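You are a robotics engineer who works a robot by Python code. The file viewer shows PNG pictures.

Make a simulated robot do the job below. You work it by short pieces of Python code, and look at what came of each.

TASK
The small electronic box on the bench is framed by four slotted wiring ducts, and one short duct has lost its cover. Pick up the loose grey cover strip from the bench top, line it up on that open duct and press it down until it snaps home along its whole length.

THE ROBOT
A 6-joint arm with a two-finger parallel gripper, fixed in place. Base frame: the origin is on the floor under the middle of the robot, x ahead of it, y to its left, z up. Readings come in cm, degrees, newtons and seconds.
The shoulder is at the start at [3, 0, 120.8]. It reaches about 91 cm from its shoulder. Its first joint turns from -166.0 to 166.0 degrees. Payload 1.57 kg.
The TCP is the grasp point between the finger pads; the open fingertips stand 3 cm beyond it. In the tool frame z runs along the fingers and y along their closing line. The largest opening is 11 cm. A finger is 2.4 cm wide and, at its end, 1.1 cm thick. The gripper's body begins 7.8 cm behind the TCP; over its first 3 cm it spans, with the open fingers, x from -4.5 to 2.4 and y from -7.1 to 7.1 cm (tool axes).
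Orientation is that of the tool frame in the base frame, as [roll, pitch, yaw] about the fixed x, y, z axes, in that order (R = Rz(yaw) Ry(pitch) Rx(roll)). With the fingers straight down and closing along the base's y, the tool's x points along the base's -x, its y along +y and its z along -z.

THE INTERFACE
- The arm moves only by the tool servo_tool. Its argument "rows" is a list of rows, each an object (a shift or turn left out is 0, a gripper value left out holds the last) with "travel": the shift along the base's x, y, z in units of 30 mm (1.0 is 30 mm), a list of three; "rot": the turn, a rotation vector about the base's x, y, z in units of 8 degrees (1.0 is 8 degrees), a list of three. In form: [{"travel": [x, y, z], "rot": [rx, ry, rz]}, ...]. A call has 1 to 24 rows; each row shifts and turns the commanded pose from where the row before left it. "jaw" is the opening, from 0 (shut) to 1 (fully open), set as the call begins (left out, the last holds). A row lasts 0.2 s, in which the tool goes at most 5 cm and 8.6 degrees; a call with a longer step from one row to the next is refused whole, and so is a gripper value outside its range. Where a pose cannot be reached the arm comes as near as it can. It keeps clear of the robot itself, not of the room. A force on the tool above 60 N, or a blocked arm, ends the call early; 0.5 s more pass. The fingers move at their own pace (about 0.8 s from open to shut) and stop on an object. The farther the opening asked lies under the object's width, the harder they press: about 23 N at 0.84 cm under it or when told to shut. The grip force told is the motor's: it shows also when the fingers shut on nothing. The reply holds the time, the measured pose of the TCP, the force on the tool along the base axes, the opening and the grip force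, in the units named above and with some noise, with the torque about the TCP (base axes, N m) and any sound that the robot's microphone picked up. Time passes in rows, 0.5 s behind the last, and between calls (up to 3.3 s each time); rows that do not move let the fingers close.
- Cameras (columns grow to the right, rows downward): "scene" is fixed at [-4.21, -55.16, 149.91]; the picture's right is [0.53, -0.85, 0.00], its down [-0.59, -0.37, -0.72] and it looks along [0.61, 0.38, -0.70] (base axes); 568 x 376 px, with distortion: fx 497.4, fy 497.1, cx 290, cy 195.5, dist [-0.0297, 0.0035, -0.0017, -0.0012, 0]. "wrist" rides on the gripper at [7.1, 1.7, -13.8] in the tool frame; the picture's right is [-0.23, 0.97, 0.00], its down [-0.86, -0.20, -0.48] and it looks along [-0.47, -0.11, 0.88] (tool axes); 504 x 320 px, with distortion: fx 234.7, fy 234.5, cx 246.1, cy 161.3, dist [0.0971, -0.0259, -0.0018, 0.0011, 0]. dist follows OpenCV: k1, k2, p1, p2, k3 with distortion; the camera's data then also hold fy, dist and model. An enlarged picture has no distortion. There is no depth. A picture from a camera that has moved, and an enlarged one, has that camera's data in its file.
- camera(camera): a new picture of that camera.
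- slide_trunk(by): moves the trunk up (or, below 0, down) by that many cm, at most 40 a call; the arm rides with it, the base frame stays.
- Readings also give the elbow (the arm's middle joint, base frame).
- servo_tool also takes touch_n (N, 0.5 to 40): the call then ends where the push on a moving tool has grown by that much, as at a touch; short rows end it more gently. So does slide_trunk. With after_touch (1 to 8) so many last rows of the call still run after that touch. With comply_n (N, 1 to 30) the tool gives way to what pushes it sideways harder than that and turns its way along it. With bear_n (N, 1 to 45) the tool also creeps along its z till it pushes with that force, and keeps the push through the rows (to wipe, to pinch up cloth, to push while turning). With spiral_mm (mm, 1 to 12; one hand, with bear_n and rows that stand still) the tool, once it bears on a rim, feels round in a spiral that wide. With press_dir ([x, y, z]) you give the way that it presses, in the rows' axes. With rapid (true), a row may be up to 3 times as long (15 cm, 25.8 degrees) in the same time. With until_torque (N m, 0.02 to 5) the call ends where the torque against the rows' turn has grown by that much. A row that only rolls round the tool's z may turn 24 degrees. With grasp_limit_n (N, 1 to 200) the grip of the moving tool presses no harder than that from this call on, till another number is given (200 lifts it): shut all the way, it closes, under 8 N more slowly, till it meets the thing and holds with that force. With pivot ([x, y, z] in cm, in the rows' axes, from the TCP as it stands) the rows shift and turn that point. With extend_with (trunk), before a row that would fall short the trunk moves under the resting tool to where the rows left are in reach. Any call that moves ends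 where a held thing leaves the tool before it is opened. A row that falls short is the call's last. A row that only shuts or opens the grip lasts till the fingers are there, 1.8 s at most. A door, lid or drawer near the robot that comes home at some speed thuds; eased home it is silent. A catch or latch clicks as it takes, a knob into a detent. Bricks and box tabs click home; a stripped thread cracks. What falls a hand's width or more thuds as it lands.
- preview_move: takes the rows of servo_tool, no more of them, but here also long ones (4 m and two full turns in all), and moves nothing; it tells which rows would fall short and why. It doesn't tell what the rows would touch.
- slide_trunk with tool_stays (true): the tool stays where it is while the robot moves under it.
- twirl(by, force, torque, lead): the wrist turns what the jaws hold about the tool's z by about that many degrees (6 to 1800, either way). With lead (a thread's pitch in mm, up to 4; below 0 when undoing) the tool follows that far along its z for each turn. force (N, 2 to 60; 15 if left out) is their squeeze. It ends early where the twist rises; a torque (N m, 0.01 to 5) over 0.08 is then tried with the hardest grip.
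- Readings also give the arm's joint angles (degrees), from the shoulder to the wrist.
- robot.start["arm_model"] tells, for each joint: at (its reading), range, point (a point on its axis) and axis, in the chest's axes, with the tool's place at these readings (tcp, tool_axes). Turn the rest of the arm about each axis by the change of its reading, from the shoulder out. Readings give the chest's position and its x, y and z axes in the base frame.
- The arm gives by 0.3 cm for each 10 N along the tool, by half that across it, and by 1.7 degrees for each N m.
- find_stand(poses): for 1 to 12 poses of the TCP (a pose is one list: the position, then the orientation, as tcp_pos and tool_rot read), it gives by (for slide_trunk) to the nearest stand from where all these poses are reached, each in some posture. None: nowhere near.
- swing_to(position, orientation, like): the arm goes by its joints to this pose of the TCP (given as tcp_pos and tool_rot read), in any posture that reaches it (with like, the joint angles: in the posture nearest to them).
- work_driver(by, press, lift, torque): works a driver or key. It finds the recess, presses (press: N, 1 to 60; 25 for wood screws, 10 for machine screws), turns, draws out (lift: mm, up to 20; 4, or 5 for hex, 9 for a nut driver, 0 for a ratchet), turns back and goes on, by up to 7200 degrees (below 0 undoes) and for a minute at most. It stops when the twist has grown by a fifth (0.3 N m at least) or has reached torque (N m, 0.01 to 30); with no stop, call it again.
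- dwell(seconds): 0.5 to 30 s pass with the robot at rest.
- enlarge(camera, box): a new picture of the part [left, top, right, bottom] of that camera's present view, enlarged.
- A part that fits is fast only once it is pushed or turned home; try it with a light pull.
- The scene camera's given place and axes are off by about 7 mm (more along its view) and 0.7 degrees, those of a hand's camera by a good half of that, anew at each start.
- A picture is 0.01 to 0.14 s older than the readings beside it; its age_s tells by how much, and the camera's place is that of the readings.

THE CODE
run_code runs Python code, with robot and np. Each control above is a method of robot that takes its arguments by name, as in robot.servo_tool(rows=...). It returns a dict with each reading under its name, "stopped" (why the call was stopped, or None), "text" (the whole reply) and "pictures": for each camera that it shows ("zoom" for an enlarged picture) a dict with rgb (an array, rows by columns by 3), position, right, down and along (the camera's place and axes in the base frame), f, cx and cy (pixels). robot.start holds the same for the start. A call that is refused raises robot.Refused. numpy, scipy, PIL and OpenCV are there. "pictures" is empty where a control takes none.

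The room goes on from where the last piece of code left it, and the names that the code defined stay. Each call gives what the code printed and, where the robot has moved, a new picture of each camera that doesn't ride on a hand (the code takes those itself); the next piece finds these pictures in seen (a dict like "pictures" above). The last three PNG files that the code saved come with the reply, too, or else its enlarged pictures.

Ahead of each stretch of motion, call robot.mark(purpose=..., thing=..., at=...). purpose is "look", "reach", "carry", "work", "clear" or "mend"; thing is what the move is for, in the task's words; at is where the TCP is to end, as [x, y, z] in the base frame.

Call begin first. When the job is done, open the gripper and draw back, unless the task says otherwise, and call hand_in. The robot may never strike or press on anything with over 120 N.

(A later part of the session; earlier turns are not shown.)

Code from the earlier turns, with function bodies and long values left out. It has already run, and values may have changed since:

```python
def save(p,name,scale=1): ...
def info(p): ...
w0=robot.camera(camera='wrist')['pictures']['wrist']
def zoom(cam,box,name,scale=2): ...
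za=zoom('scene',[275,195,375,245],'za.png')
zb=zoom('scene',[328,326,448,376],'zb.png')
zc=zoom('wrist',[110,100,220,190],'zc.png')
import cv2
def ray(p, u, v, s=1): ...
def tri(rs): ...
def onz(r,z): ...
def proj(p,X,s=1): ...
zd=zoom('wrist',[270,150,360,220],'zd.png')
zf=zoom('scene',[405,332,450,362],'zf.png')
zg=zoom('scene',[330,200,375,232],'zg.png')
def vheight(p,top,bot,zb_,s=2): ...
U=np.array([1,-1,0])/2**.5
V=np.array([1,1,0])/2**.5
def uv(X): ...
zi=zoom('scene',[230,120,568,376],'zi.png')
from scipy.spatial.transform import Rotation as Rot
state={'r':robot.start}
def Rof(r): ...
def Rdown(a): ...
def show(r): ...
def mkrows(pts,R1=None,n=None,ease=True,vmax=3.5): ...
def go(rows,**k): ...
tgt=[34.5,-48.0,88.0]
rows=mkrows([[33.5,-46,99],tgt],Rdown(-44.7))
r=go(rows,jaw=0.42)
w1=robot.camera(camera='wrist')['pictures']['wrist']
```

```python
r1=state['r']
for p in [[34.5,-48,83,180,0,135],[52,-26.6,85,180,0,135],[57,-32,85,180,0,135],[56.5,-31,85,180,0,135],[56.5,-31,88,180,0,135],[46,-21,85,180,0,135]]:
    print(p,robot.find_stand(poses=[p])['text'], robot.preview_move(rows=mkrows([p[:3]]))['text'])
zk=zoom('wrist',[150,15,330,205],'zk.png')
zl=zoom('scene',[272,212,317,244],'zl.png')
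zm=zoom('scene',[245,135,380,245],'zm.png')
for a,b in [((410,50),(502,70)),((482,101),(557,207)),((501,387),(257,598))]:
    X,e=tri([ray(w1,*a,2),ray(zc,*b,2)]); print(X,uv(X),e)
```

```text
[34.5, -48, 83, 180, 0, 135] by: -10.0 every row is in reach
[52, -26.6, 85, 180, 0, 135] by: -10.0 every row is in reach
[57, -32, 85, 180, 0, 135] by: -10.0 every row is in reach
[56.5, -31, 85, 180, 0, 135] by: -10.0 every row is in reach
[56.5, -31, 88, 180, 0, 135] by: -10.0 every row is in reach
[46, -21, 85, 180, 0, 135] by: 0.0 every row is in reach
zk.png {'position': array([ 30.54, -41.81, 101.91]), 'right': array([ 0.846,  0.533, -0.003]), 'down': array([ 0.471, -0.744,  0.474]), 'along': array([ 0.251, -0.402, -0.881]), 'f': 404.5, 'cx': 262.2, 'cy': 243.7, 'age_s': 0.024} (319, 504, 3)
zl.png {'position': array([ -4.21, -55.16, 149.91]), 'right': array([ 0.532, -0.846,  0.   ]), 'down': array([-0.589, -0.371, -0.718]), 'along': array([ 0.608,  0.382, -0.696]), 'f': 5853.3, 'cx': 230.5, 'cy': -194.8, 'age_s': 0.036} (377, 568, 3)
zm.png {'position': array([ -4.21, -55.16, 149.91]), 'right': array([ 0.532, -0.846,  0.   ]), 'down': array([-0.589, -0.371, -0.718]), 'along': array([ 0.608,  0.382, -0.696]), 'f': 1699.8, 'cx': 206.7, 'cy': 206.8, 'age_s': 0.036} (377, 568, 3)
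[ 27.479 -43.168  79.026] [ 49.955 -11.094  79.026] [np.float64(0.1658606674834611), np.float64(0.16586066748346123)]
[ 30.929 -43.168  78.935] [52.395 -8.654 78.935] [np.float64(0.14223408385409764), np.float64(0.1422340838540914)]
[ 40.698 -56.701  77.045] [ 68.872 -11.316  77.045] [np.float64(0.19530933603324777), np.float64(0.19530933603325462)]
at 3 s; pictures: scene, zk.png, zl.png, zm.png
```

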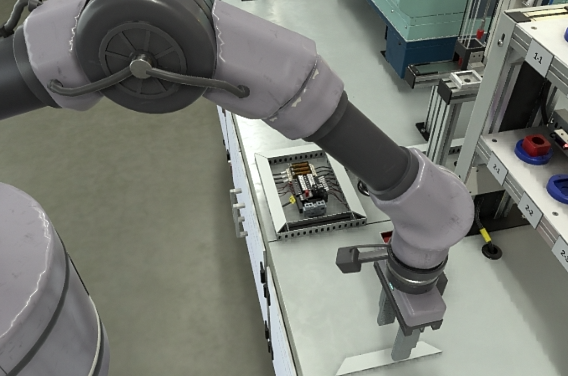

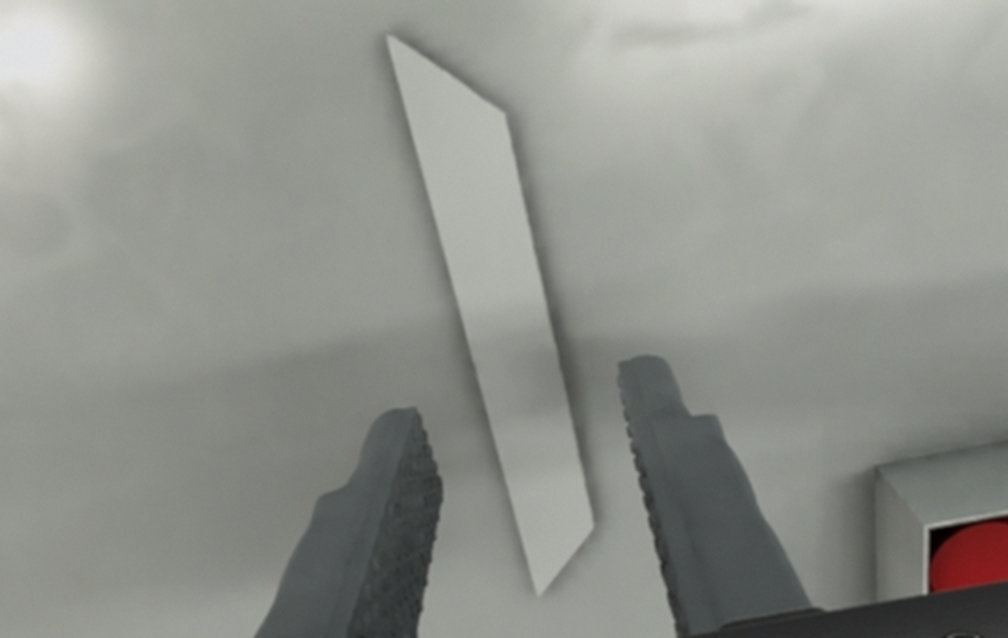

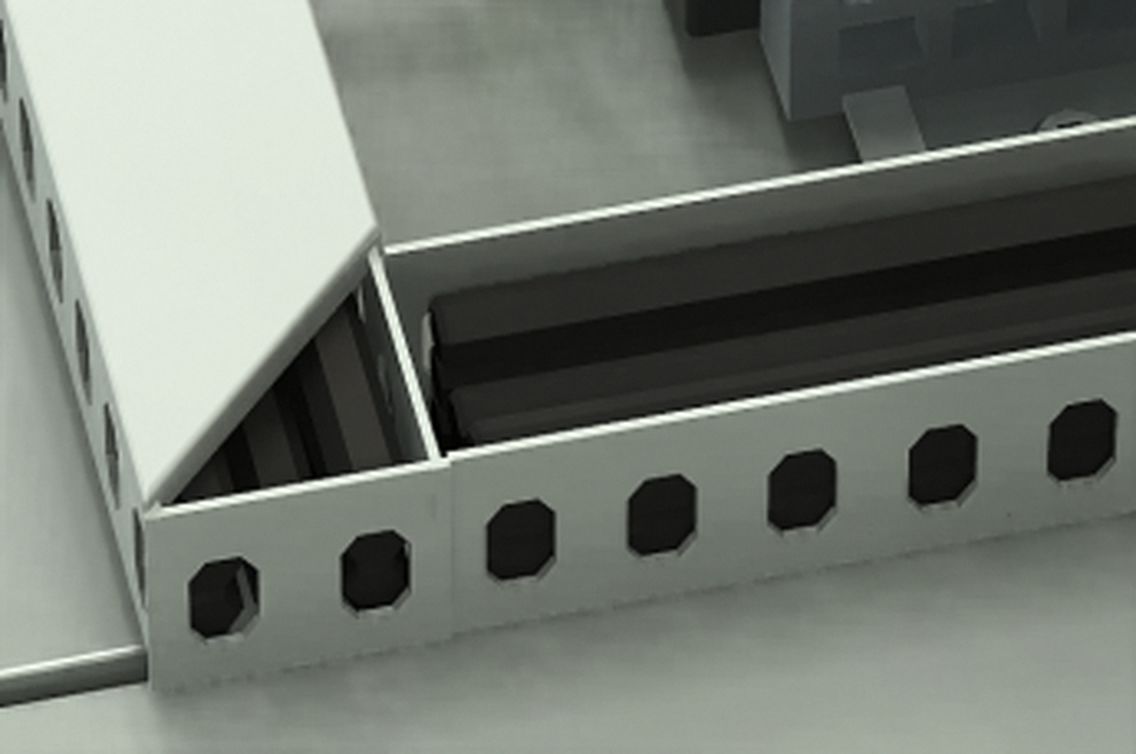

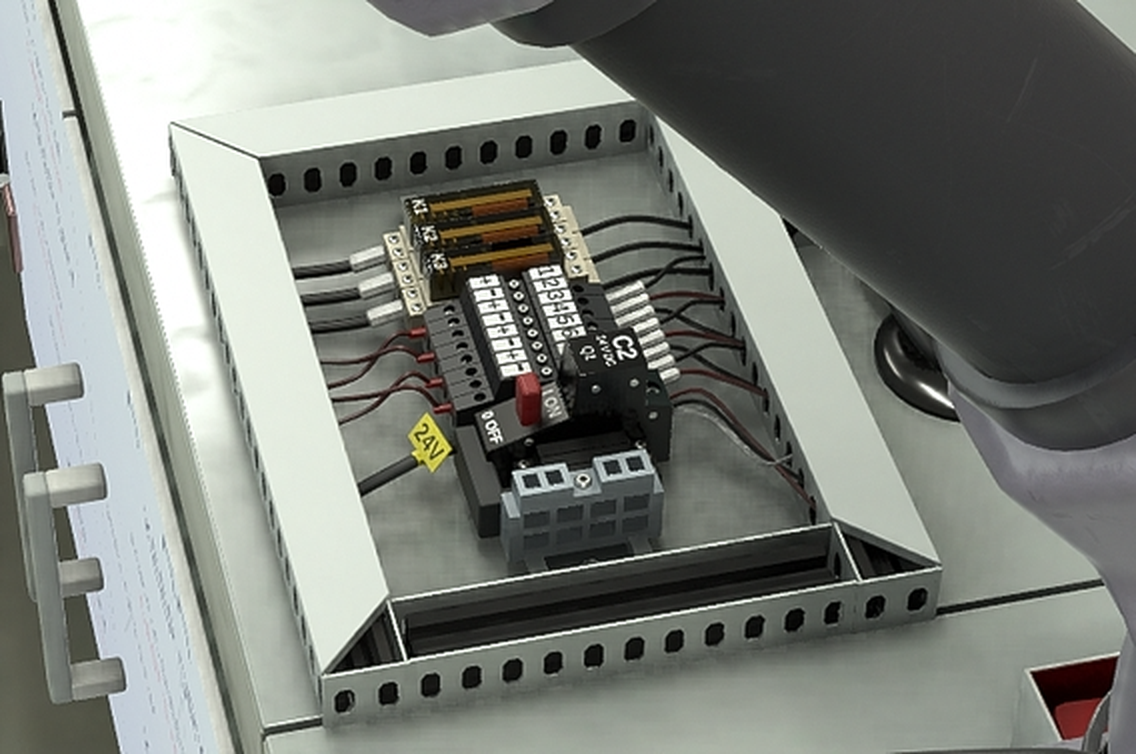

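```python
from scipy.ndimage import map_coordinates, gaussian_filter
from scipy.optimize import least_squares
def edgepts(p,a,b,s=2,w=3,sign=0,n=30,t0=.1,t1=.9,sig=0.6):
    g=gaussian_filter(np.asarray(p['rgb'],float).mean(2),sig)
    a=(np.array(a,float)+.5)/s-.5;b=(np.array(b,float)+.5)/s-.5
    d=(b-a)/np.linalg.norm(b-a); nn=np.array([-d[1],d[0]]); out=[]
    o=np.arange(-w,w+.01,.1)
    for t in np.linspace(t0,t1,n):
        c=a+(b-a)*t
        pr=np.mean([map_coordinates(g,[(c+k*d)[1]+o*nn[1],(c+k*d)[0]+o*nn[0]],order=3,mode='nearest') for k in (-1,0,1)],0)
        gr=np.gradient(pr); gr=np.abs(gr) if sign==0 else gr*sign
        out.append(c+o[np.argmax(gr)]*nn)
    return (np.array(out)+.5)*s-.5
def fitline(P):
    vx,vy,x0,y0=cv2.fitLine(P.astype(np.float32),cv2.DIST_HUBER,0,.01,.01).ravel(); return np.cross([x0,y0,1],[x0+vx*100,y0+vy*100,1])
def quad(p,C,rng=None,**k):
    L=[fitline(edgepts(p,C[i],C[(i+1)%4],**({} if rng is None else dict(t0=rng[i][0],t1=rng[i][1])),**k)) for i in range(4)]
    X=[np.cross(L[i-1],L[i]) for i in range(4)]
    return np.array([x[:2]/x[2] for x in X])
qk=quad(zk,[(388,34),(506,114),(594,526),(538,598)]); print(qk)
qb=quad(zb,[(63,613),(163,441),(886,281),(1082,381)],w=2); print(qb)
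for z in [79,79.5,80,80.5]:
    print(z,np.array([uv(onz(ray(zk,*a,2),z)) for a in qk]).T[:2], np.array([uv(onz(ray(zb,*a,2),z)) for a in qb]).T[:2],sep='\n')
for a,b in zip(qk,qb):
    X,e=tri([ray(zk,*a,2),ray(zb,*b,2)]); print(uv(X),e)
print(uv(np.array(r1['tcp_pos'])))
zn=zoom('scene',[350,285,460,376],'zn.png')
zo=zoom('wrist',[170,105,330,215],'zo.png')
```

```text
[[383.164  27.918]
 [504.602 113.288]
 [594.568 526.385]
 [536.948 598.724]]
[[  62.852  612.36 ]
 [ 162.995  440.52 ]
 [ 885.58   280.427]
 [1082.989  380.806]]
79
[[ 49.852  52.373  65.079  67.521]
 [-11.32   -8.846  -8.834 -11.316]]
[[ 50.14   52.57   65.256  67.686]
 [-10.069  -7.62   -7.553  -9.977]]
79.5
[[ 49.881  52.346  64.775  67.164]
 [-11.247  -8.827  -8.815 -11.243]]
[[ 50.041  52.453  65.05   67.462]
 [-10.294  -7.862  -7.795 -10.203]]
80
[[ 49.909  52.32   64.472  66.807]
 [-11.173  -8.808  -8.796 -11.17 ]]
[[ 49.941  52.336  64.844  67.239]
 [-10.519  -8.104  -8.038 -10.428]]
80.5
[[ 49.938  52.293  64.168  66.45 ]
 [-11.1    -8.789  -8.777 -11.097]]
[[ 49.842  52.22   64.638  67.016]
 [-10.744  -8.346  -8.281 -10.654]]
[ 49.858 -10.99   80.947] [np.float64(0.1144148143648196), np.float64(0.11441481436483468)]
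[52.154 -8.726 81.219] [np.float64(0.10657810411027531), np.float64(0.10657810411027557)]
[64.148 -8.681 81.024] [np.float64(0.2682586700579955), np.float64(0.26825867005799464)]
[ 66.574 -10.968  80.809] [np.float64(0.3003004817276344), np.float64(0.300300481727634)]
[58.209 -9.631 88.   ]
zn.png {'position': array([ -4.21, -55.16, 149.91]), 'right': array([ 0.532, -0.846,  0.   ]), 'down': array([-0.589, -0.371, -0.718]), 'along': array([ 0.608,  0.382, -0.696]), 'f': 2018.2, 'cx': -186.5, 'cy': -364.4, 'age_s': 0.036} (377, 568, 3)
zo.png {'position': array([ 30.54, -41.81, 101.91]), 'right': array([ 0.846,  0.533, -0.003]), 'down': array([ 0.471, -0.744,  0.474]), 'along': array([ 0.251, -0.402, -0.881]), 'f': 683.5, 'cx': 241.1, 'cy': 162.9, 'age_s': 0.024} (319, 504, 3)
at 3 s; pictures: zn.png, zo.png
```

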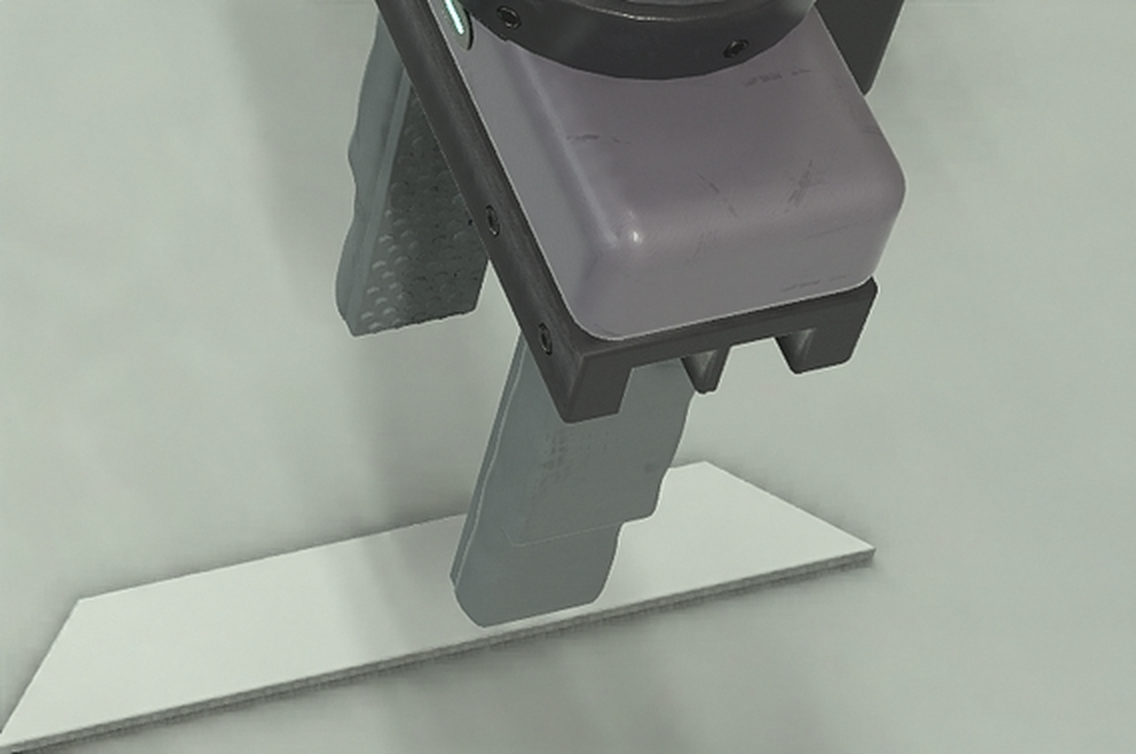

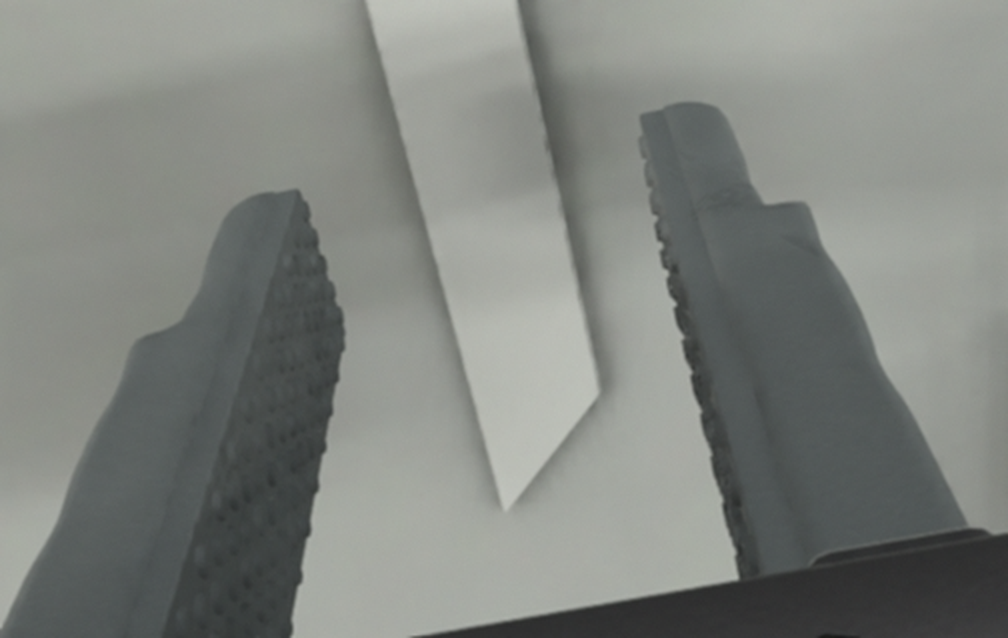

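```python
def tool(r,X): return Rof(r).inv().apply(np.array(X)-np.array(r['tcp_pos']))
for a in [(298,190),(641,114),(345,335)]: print(tool(r1,onz(ray(zo,*a,2),85)))
for a in [(355,336),(475,310)]: print('scene',tool(r1,onz(ray(zn,*a,2),85)))
for a in [(573,324),(645,494)]: print('w0',tool(robot.start,onz(ray(zc,*a,2),99.94)))
for a in [(353,293),(632,232)]: print('w0',tool(robot.start,onz(ray(w0,*a,2),99.94)))
X,e=tri([ray(zo,641,114,2),ray(zn,355,336,2)]); print(tool(r1,X),e)
```

```text
[ 0.735 -2.339  3.005]
[0.745 2.301 3.005]
[-1.528 -2.333  2.989]
scene [0.569 2.896 3.004]
scene [-1.754  2.901  2.988]
w0 [ 0.963 -5.399  3.   ]
w0 [-1.277 -5.374  3.   ]
w0 [ 0.916 -5.396  3.   ]
w0 [0.923 5.394 3.   ]
[1.057 2.27  1.896] [np.float64(0.10163650518330145), np.float64(0.10163650518331058)]
at 3 s; pictures: none, as the robot has not moved
```

```python
c=robot.camera(camera='wrist'); print(c['text'])
if 'tcp_pos' in c: state['r']=c; r1=c
def xyz(u,v,z): return u*U+v*V+np.array([0,0,z])
p=xyz(58.25,-10.0,84.2)
rows=mkrows([xyz(58.25,-10.0,86.5),p],Rdown(-45),n=7,ease=False)+[{'travel':[0,0,-0.05]}]*17
robot.mark(purpose='reach',thing='loose grey cover strip',at=list(map(float,xyz(58.25,-10,82.9))))
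r=go(rows,touch_n=2.5,jaw=0.36); print(r['text'])
c=robot.camera(camera='wrist'); w2=c['pictures']['wrist']; save(w2,'w2.png',2); print(c['text'])
zp=zoom('scene',[328,296,448,376],'zp.png')
```

```text
taken
{'t': 6.9, 'tcp_pos': [34.14, -48.32, 83.1], 'tool_rot': [-179.9, 0.1, 134.8], 'wrist_force': [0.7, 0.6, 1.1], 'torque': [-0.02, 0.01, 0.02], 'grip_width': 4.01, 'gripper_force': 0.0, 'stopped': "stopped in row 17: the force on the tool changed by as much as was asked; the commanded pose now lies on the row's line, as far along as the tool got"}
t: 6.9
tcp_pos: [34.14, -48.32, 83.1]
tool_rot: [-179.9, 0.1, 134.8]
wrist_force: [0.7, 0.6, 1.1]
torque: [-0.02, 0.01, 0.02]
grip_width: 4.01
gripper_force: 0.0
joint angles: [57.1, 71.0, 0.0, 67.2, -12.9, 48.5, -24.5]
elbow: [21.34, -28.29, 128.22]
joints allow a turn about the tool's z of: [190.0, -140.0]
trunk travel left (down, up): [-20.1, 38.9]
chest position: [0.1, 0.05, 120.83]
chest axes: [[1.0, 0.0, 0.0001], [0.0, 1.0, -0.0001], [-0.0001, 0.0001, 1.0]]
stopped in row 17: the force on the tool changed by as much as was asked; the commanded pose now lies on the row's line, as far along as the tool got
taken
zp.png {'position': array([ -4.21, -55.16, 149.91]), 'right': array([ 0.532, -0.846,  0.   ]), 'down': array([-0.589, -0.371, -0.718]), 'along': array([ 0.608,  0.382, -0.696]), 'f': 2296.7, 'cx': -172.5, 'cy': -465.8, 'age_s': 0.034} (377, 568, 3)
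at 7 s; pictures: scene, w2.png, zp.png
```

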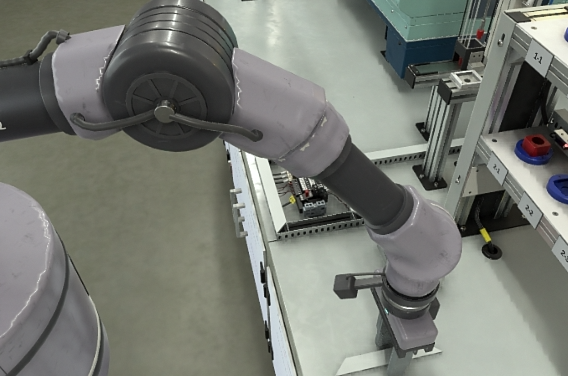

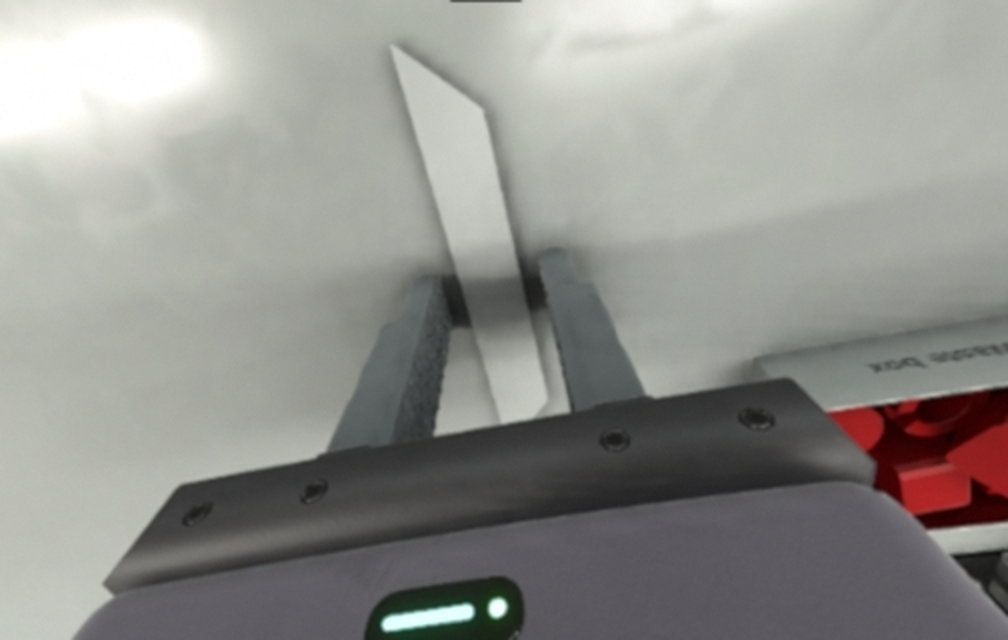

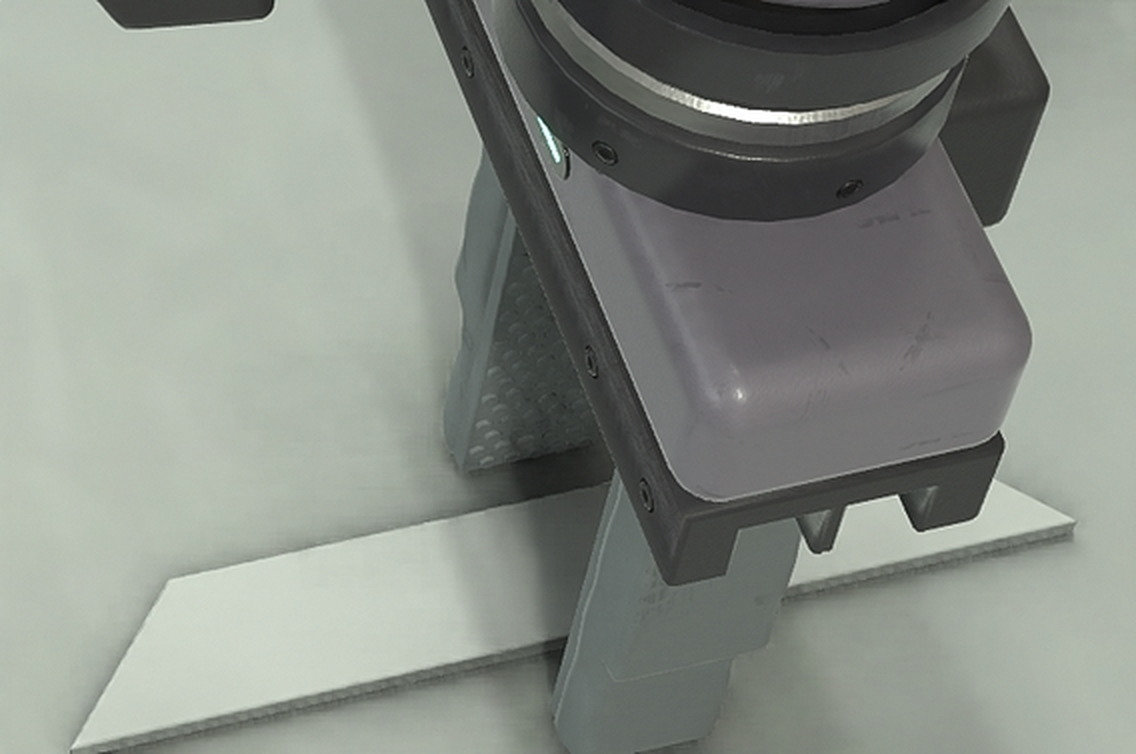

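```python
r2=state['r']
zq=zoom('wrist',[150,10,330,220],'zq.png')
robot.mark(purpose='reach',thing='loose grey cover strip',at=[34.14,-48.32,83.12])
r=go([{'travel':[0,0,0.007]}]+[{}]*4,jaw=0); print(r['text']); r3=r
zr=zoom('wrist',[150,10,330,220],'zr.png')
zs=zoom('wrist',[200,110,300,180],'zs.png')
```

```text
zq.png {'position': array([ 30.45, -42.01,  96.81]), 'right': array([ 0.852,  0.524, -0.003]), 'down': array([ 0.461, -0.747,  0.479]), 'along': array([ 0.249, -0.41 , -0.878]), 'f': 366.0, 'cx': 261.2, 'cy': 227.7, 'age_s': 0.023} (319, 504, 3)
{'t': 8.5, 'tcp_pos': [34.12, -48.28, 83.11], 'tool_rot': [-179.7, 0.6, 134.9], 'wrist_force': [-0.5, 1.5, 0.5], 'torque': [0.02, 0.01, -0.02], 'grip_width': 2.29, 'gripper_force': 23.4, 'stopped': None}
t: 8.5
tcp_pos: [34.12, -48.28, 83.11]
tool_rot: [-179.7, 0.6, 134.9]
wrist_force: [-0.5, 1.5, 0.5]
mean force: [0.11, 0.11, 0.24]
torque: [0.02, 0.01, -0.02]
grip_width: 2.29
gripper_force: 23.4
joint angles: [57.1, 70.7, 0.0, 68.1, -12.6, 47.4, -24.2]
elbow: [21.35, -27.9, 128.41]
joints allow a turn about the tool's z of: [190.0, -140.0]
trunk travel left (down, up): [-20.1, 38.9]
chest position: [0.11, 0.04, 120.84]
chest axes: [[1.0, 0.0, 0.0], [0.0, 1.0, 0.0], [0.0, 0.0, 1.0]]
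zr.png {'position': array([ 30.32, -41.89,  96.79]), 'right': array([ 0.851,  0.525, -0.003]), 'down': array([ 0.46 , -0.743,  0.487]), 'along': array([ 0.254, -0.415, -0.874]), 'f': 366.0, 'cx': 261.2, 'cy': 227.7, 'age_s': 0.027} (319, 504, 3)
zs.png {'position': array([ 30.32, -41.89,  96.79]), 'right': array([ 0.851,  0.525, -0.003]), 'down': array([ 0.46 , -0.743,  0.487]), 'along': array([ 0.254, -0.415, -0.874]), 'f': 1073.2, 'cx': 234.5, 'cy': 233.5, 'age_s': 0.027} (319, 504, 3)
at 9 s; pictures: scene, zq.png, zr.png, zs.png
```

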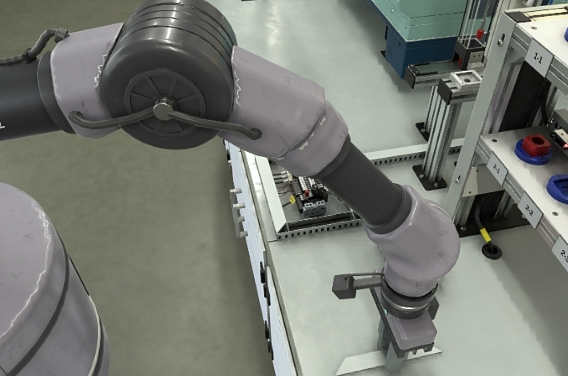

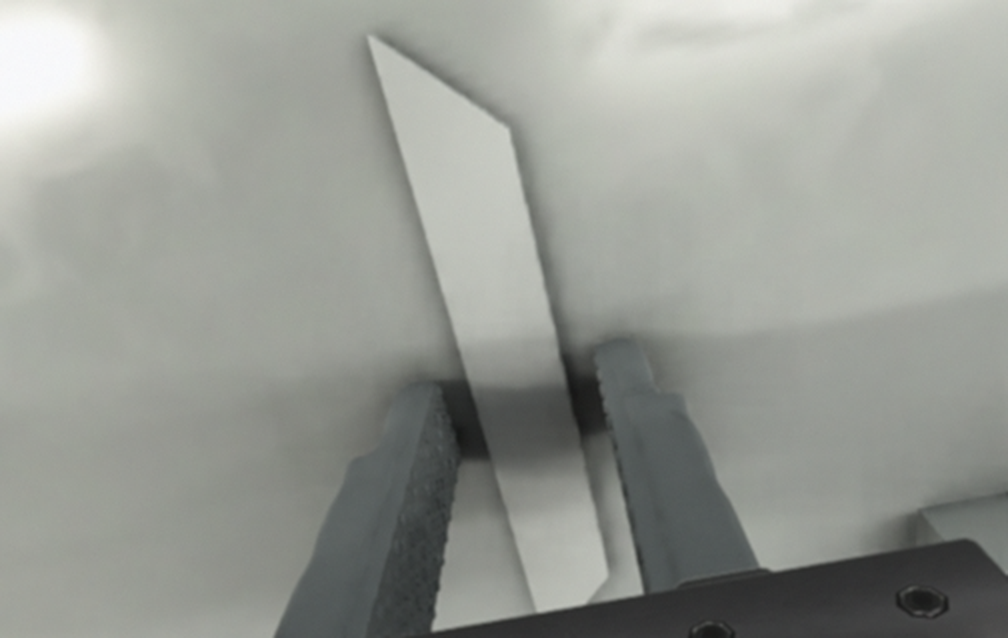

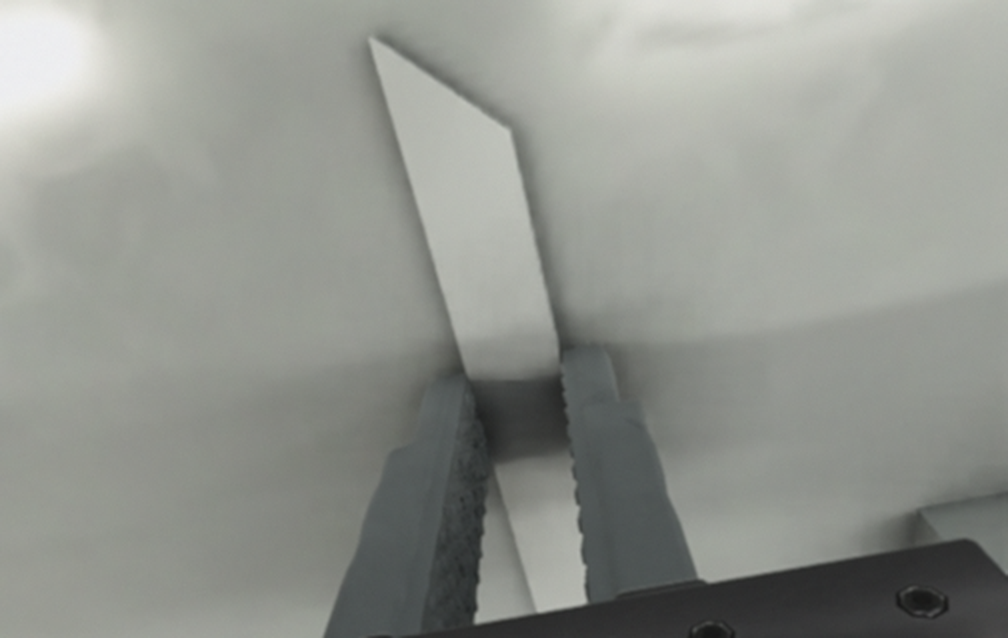

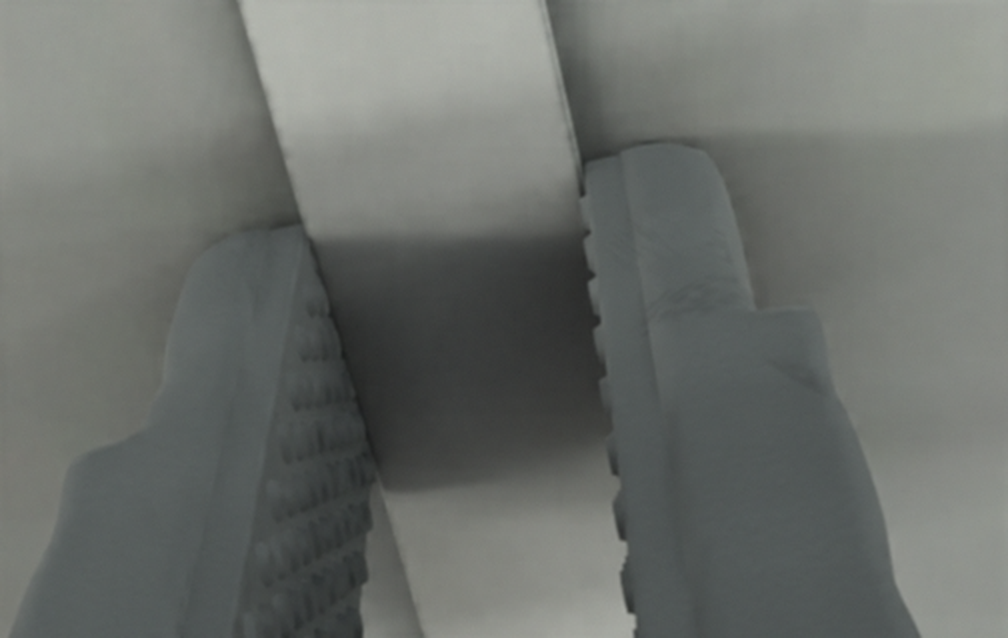

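```python
B,X,h,e=vheight(zi,(593,476),(588,510),80.1); print(uv(B),h,[uv(onz(ray(zi,*a,2),80.1+h)) for a in [(529,328),(644,309),(722,449)]])
tgt=xyz(55.3,14.8,89.5)
rows=mkrows([xyz(58.25,-10,93),xyz(55.3,-6,92),xyz(55.3,10,93.5),tgt],Rdown(-44.9),n=18)
P=np.array(state['r']['tcp_pos'])+3*np.cumsum([x['travel'] for x in rows],0); print(np.array([uv(p) for p in P]))
robot.mark(purpose='carry',thing='loose grey cover strip',at=list(map(float,tgt)))
r=go(rows); print(r['text']); r4=r
w4=robot.camera(camera='wrist')['pictures']['wrist']; save(w4,'w4.png',2)
zt=zoom('wrist',[150,10,330,220],'zt.png')
zu=zoom('scene',[265,180,385,255],'zu.png')
```

```text
[64.552  0.762 80.1  ] 3.1939313906305102 [array([64.725, 12.164, 83.294]), array([72.277, 12.068, 83.294]), array([72.262,  1.002, 83.294])]
[[ 58.264 -10.011  83.388]
 [ 58.25   -9.991  84.177]
 [ 58.194  -9.901  85.411]
 [ 58.044  -9.614  87.   ]
 [ 57.733  -8.868  88.758]
 [ 57.264  -7.371  90.279]
 [ 56.771  -5.254  91.258]
 [ 56.349  -2.832  91.797]
 [ 56.014  -0.283  92.056]
 [ 55.759   2.287  92.125]
 [ 55.574   4.798  92.048]
 [ 55.448   7.178  91.848]
 [ 55.369   9.353  91.535]
 [ 55.325  11.25   91.117]
 [ 55.306  12.794  90.618]
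 [ 55.301  13.916  90.097]
 [ 55.3    14.582  89.671]
 [ 55.3    14.8    89.5  ]]
{'t': 12.6, 'tcp_pos': [49.47, -28.58, 89.35], 'tool_rot': [179.4, -0.2, 135.1], 'wrist_force': [-0.6, -0.6, -0.2], 'torque': [0.02, 0.01, 0.05], 'grip_width': 2.29, 'gripper_force': 22.7, 'stopped': None}
t: 12.6
tcp_pos: [49.47, -28.58, 89.35]
tool_rot: [179.4, -0.2, 135.1]
wrist_force: [-0.6, -0.6, -0.2]
torque: [0.02, 0.01, 0.05]
grip_width: 2.29
gripper_force: 22.7
joint angles: [31.9, 58.9, 0.0, 80.5, -11.4, 47.2, 0.0]
elbow: [29.97, -16.56, 135.22]
joints allow a turn about the tool's z of: [170.0, -170.0]
trunk travel left (down, up): [-20.1, 38.9]
chest position: [0.1, 0.04, 120.84]
chest axes: [[1.0, 0.0, 0.0001], [0.0, 1.0, 0.0], [-0.0001, 0.0, 1.0]]
zt.png {'position': array([ 45.55, -22.41, 103.27]), 'right': array([0.848, 0.529, 0.01 ]), 'down': array([ 0.462, -0.75 ,  0.474]), 'along': array([ 0.258, -0.397, -0.881]), 'f': 366.0, 'cx': 261.2, 'cy': 227.7, 'age_s': 0.045} (319, 504, 3)
zu.png {'position': array([ -4.21, -55.16, 149.91]), 'right': array([ 0.532, -0.846,  0.   ]), 'down': array([-0.589, -0.371, -0.718]), 'along': array([ 0.608,  0.382, -0.696]), 'f': 2349.2, 'cx': 118.1, 'cy': 83.8, 'age_s': 0.023} (377, 568, 3)
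at 13 s; pictures: scene, w4.png, zt.png, zu.png
```

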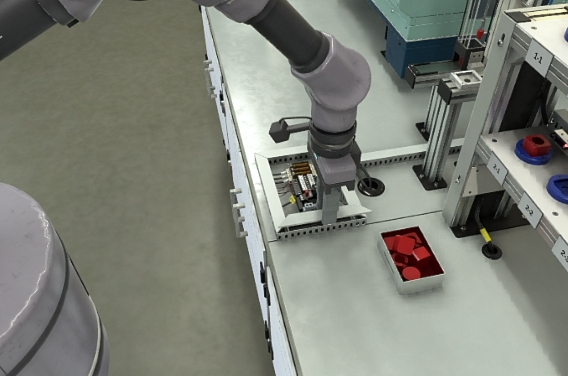

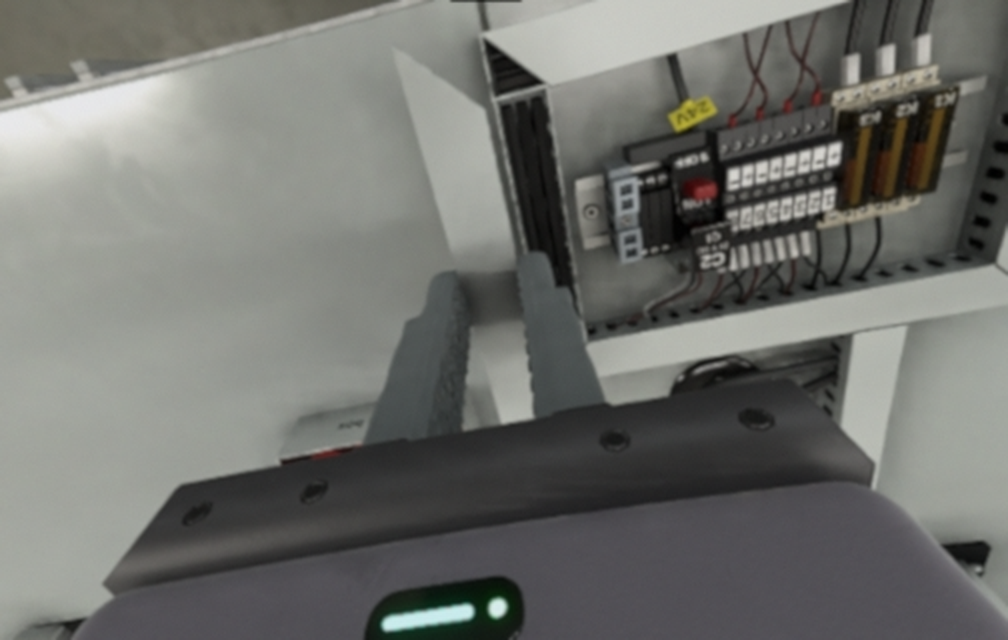

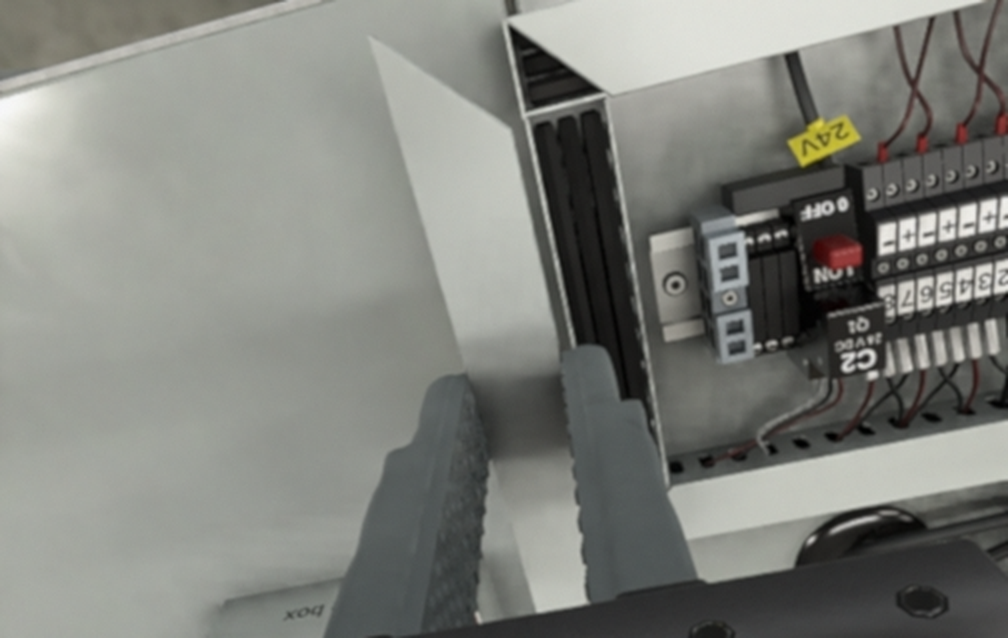

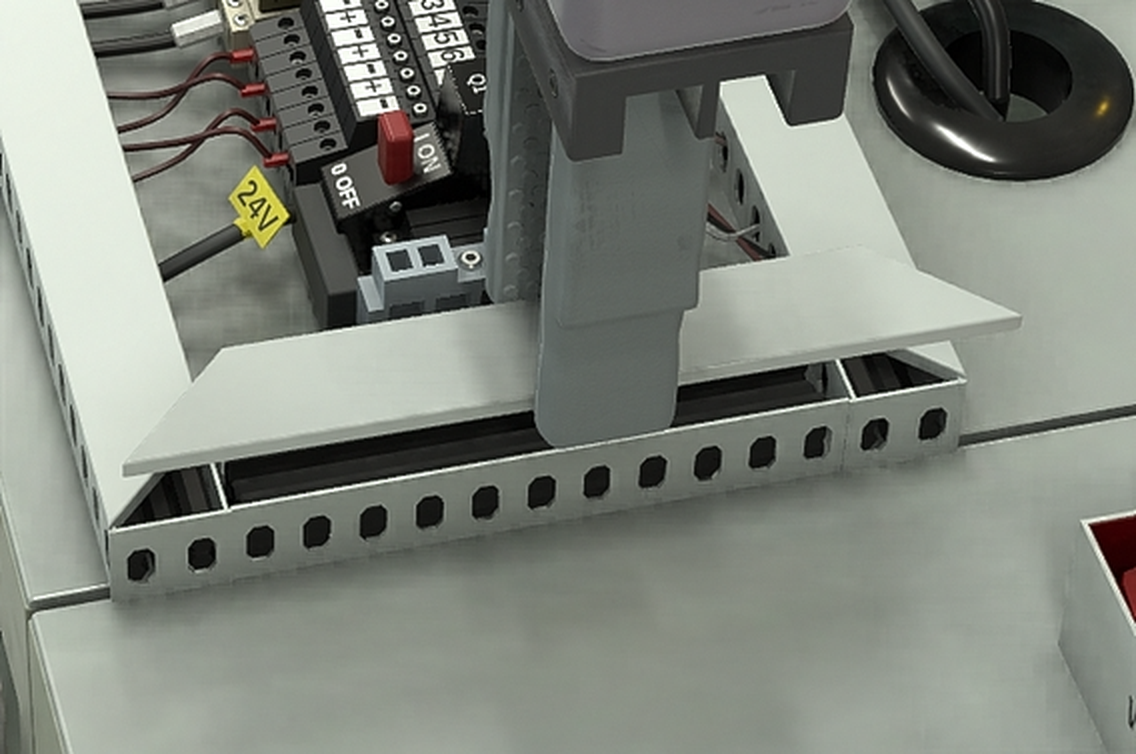

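```python
zv=zoom('wrist',[188,5,298,75],'zv.png')
zw=zoom('wrist',[240,115,340,185],'zw.png')
zx=zoom('scene',[335,198,385,232],'zx.png')
```

```text
zv.png {'position': array([ 45.55, -22.41, 103.27]), 'right': array([0.848, 0.529, 0.01 ]), 'down': array([ 0.462, -0.75 ,  0.474]), 'along': array([ 0.258, -0.397, -0.881]), 'f': 1094.7, 'cx': 266.3, 'cy': 708.1, 'age_s': 0.045} (319, 504, 3)
zw.png {'position': array([ 45.55, -22.41, 103.27]), 'right': array([0.848, 0.529, 0.01 ]), 'down': array([ 0.462, -0.75 ,  0.474]), 'along': array([ 0.258, -0.397, -0.881]), 'f': 1072.0, 'cx': 54.8, 'cy': 210.6, 'age_s': 0.045} (319, 504, 3)
zx.png {'position': array([ -4.21, -55.16, 149.91]), 'right': array([ 0.532, -0.846,  0.   ]), 'down': array([-0.589, -0.371, -0.718]), 'along': array([ 0.608,  0.382, -0.696]), 'f': 5492.8, 'cx': -490.5, 'cy': -27.9, 'age_s': 0.023} (377, 568, 3)
at 13 s; pictures: zv.png, zw.png, zx.png
```

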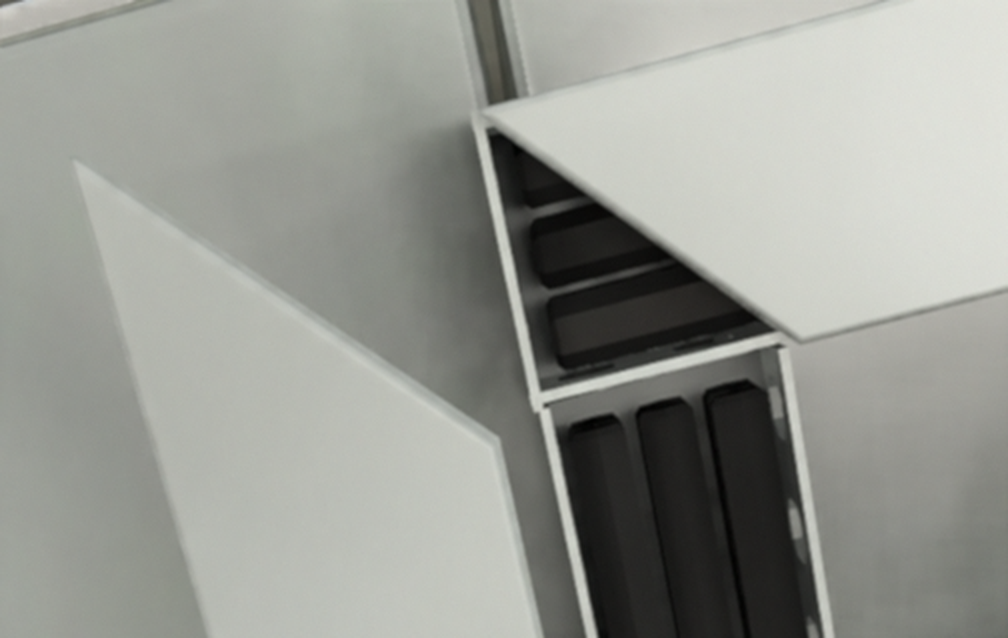

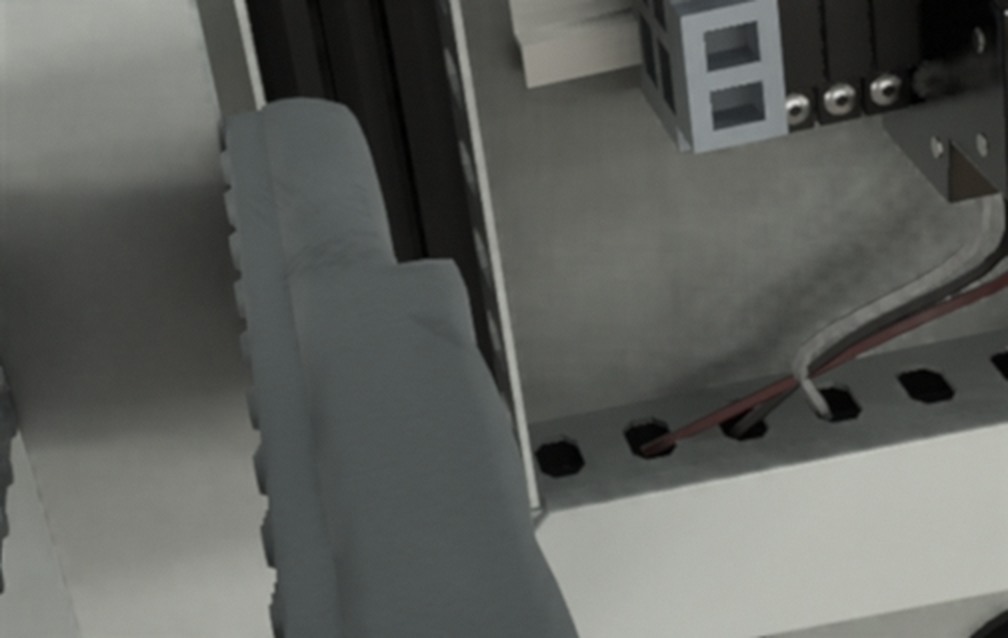

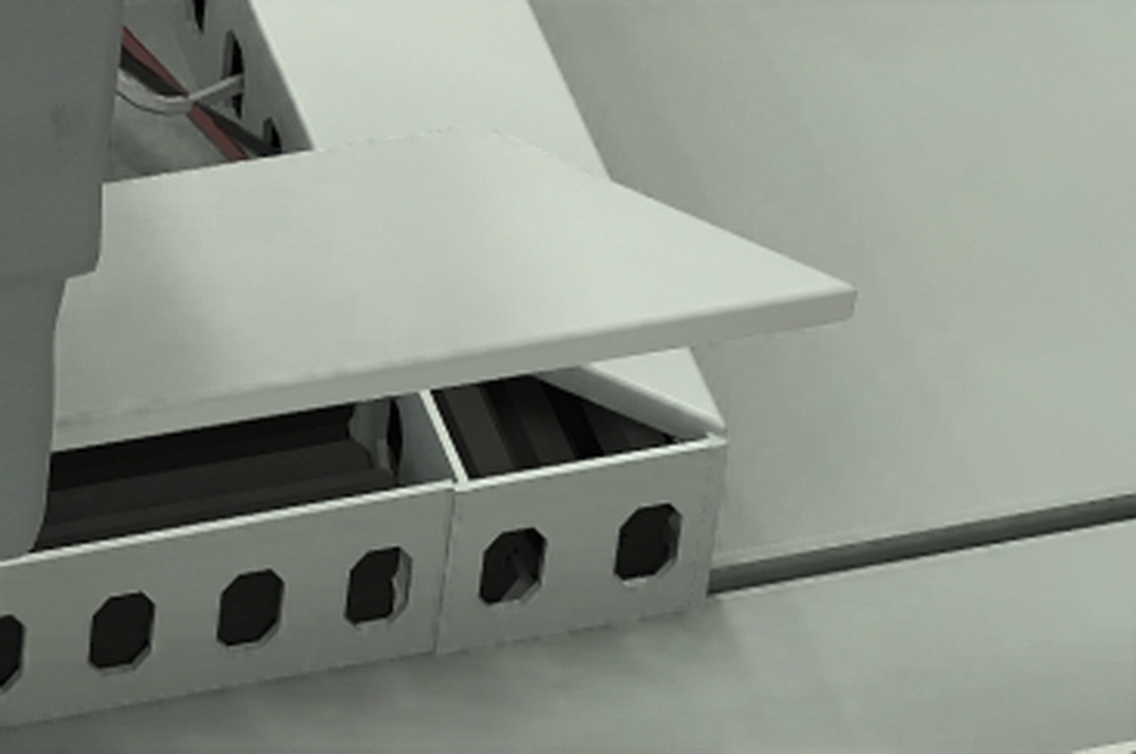

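```python
zy=zoom('scene',[270,208,320,242],'zy.png')
```

```text
zy.png {'position': array([ -4.21, -55.16, 149.91]), 'right': array([ 0.532, -0.846,  0.   ]), 'down': array([-0.589, -0.371, -0.718]), 'along': array([ 0.608,  0.382, -0.696]), 'f': 5492.8, 'cx': 228.2, 'cy': -138.3, 'age_s': 0.023} (377, 568, 3)
at 13 s; pictures: zy.png
```

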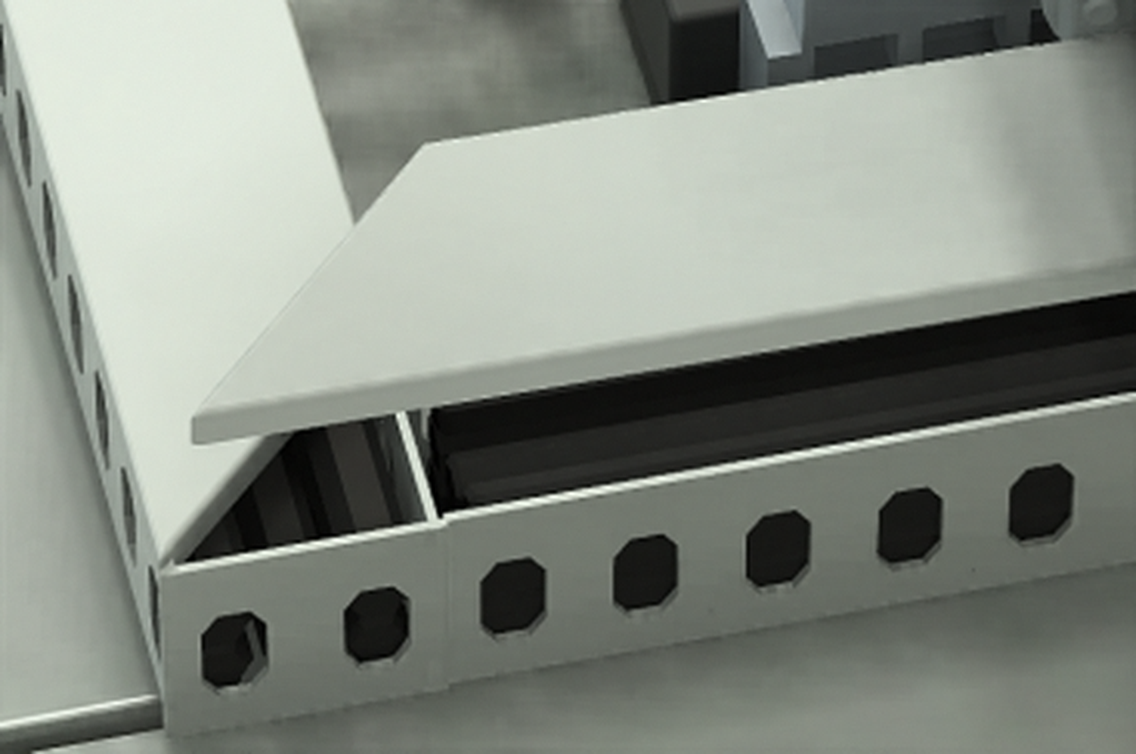

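```python
def adj(p,e):
    q=dict(p); M=np.stack([p['right'],p['down'],p['along']],1)
    q['position']=p['position']+M@e[:3]; M=M@Rot.from_rotvec(e[3:],degrees=True).as_matrix()
    q['right'],q['down'],q['along']=M.T; return q
def trap(L,L2,W): return np.array([[-L/2,-W/2,0],[-L2/2,W/2,0],[L2/2,W/2,0],[L/2,-W/2,0]])
RUV=Rot.from_euler('z',-45,degrees=True)
def place(T,u,v,z,yaw,ru=0,rv=0): return (RUV*Rot.from_euler('xyz',[ru,rv,yaw],degrees=True)).apply(T)+xyz(u,v,z)
obs=[]
def add(p,cam,obj,d,sig): 
    for i,a in d.items(): obs.append((p,cam,obj,i,np.array(a,float),sig))
add(zb,'s','b',dict(enumerate(qb)),1); add(zk,'w','b',dict(enumerate(qk)),1.5)
add(zc,'w','b',{0:(502,68),1:(557,207),3:(256,599)},2.5)
add(zq,'w','b',{0:(367,34),1:(510,128),2:(608,577)},1.5)
add(zv,'w','h',{0:(73,158),1:(498,437)},2.5); add(zy,'s','h',{0:(191,415),1:(425,144)},2); add(zx,'s','h',{2:(482,123),3:(858,290)},2)
add(zv,'w','g',{0:(481,112),1:(801,339)},2.5); add(zw,'w','g',{2:(547,513)},2.5)
add(zl,'s','g',{0:(143,499),1:(377,225)},2); add(zg,'s','g',{2:(535,243),3:(911,408)},2); add(zd,'w','g',{0:(499,273),1:(514,401)},3)
x0=np.r_[np.zeros(12), 17,12.3,2.36, 58.3,-10,80.45,0, 55.3,14.8,86.7,0,0,0, 17.1,12.4,2.36, 55.3,17.5,82.33,0]
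sg=np.r_[.5,.5,.8,.5,.5,.5,.3,.3,.4,.3,.3,.3, 5,5,5, 5,5,.05,5, 5,5,.05,5,1,.7, 5,5,5, 5,5,.07,5]
def model(x):
    T=trap(*x[12:15]); return {'b':place(T,*x[15:19]),'h':place(T,*x[19:25]),'g':place(trap(*x[25:28]),*x[28:32])}
def res(x):
    m=model(x)
    return np.r_[np.concatenate([(proj(adj(p,x[:6] if c=='s' else x[6:12]),m[o][i],2)-a)/s for p,c,o,i,a,s in obs]),(x-x0)/sg]
S=least_squares(res,x0,loss='soft_l1'); x=S.x; sd=np.sqrt(np.diag(np.linalg.inv(S.jac.T@S.jac)))
print('scene',x[:6],'wrist',x[6:12]); print('dims',x[12:15],'bench',x[15:19]); print('hand',x[19:25],sd[19:25]); print('gap',x[25:32],sd[25:32])
print(np.round(res(x)[:2*len(obs)].reshape(-1,2).T,1))
print(uv(np.array(r4['tcp_pos'])), uv(np.array(r4['tcp_pos'])+Rof(r4).apply([0,0,2.66])))
for rr in (r3,r4): print((RUV.inv()*Rof(rr)*Rdown(-45).inv()*RUV).as_euler('xyz',degrees=True))
```

```text
scene [-0.129 -0.084  0.098 -0.424 -0.187  0.04 ] wrist [-0.03  -0.548 -0.998 -0.743  0.052 -0.333]
dims [17.088 12.363  2.373] bench [57.888 -9.879 80.437  0.276]
hand [54.738 14.947 86.798  0.301  0.96   0.743] [0.141 0.12  0.088 0.267 0.644 0.298]
gap [17.205 12.516  2.374 54.99  17.635 82.176  0.231] [0.048 0.039 0.02  0.132 0.112 0.1   0.164]
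[[ 0.2 -0.4  0.1  0.2  1.5  0.4  0.   0.7 -0.3 -0.1 -1.  -1.2 -1.3  1.1
   0.2  0.2  0.6 -1.  -0.4  0.2 -0.5 -0.2  0.   0.7 -0.9  0.2  0.2  0.3
   0.4]
 [-0.2 -0.1 -0.   0.2  3.1  1.   0.8 -0.1  0.6 -0.7 -0.4 -1.7 -0.9 -1.3
  -0.6  2.4  0.1  0.2  0.6 -0.3 -0.2  0.5 -1.  -0.2 -0.4  0.7 -0.4 -0.3
   1.3]]
[55.19  14.771 89.35 ] [55.18  14.799 86.69 ]
[-0.3 -0.6 -0.1]
[0.6 0.2 0.1]
at 13 s; pictures: none, as the robot has not moved
```

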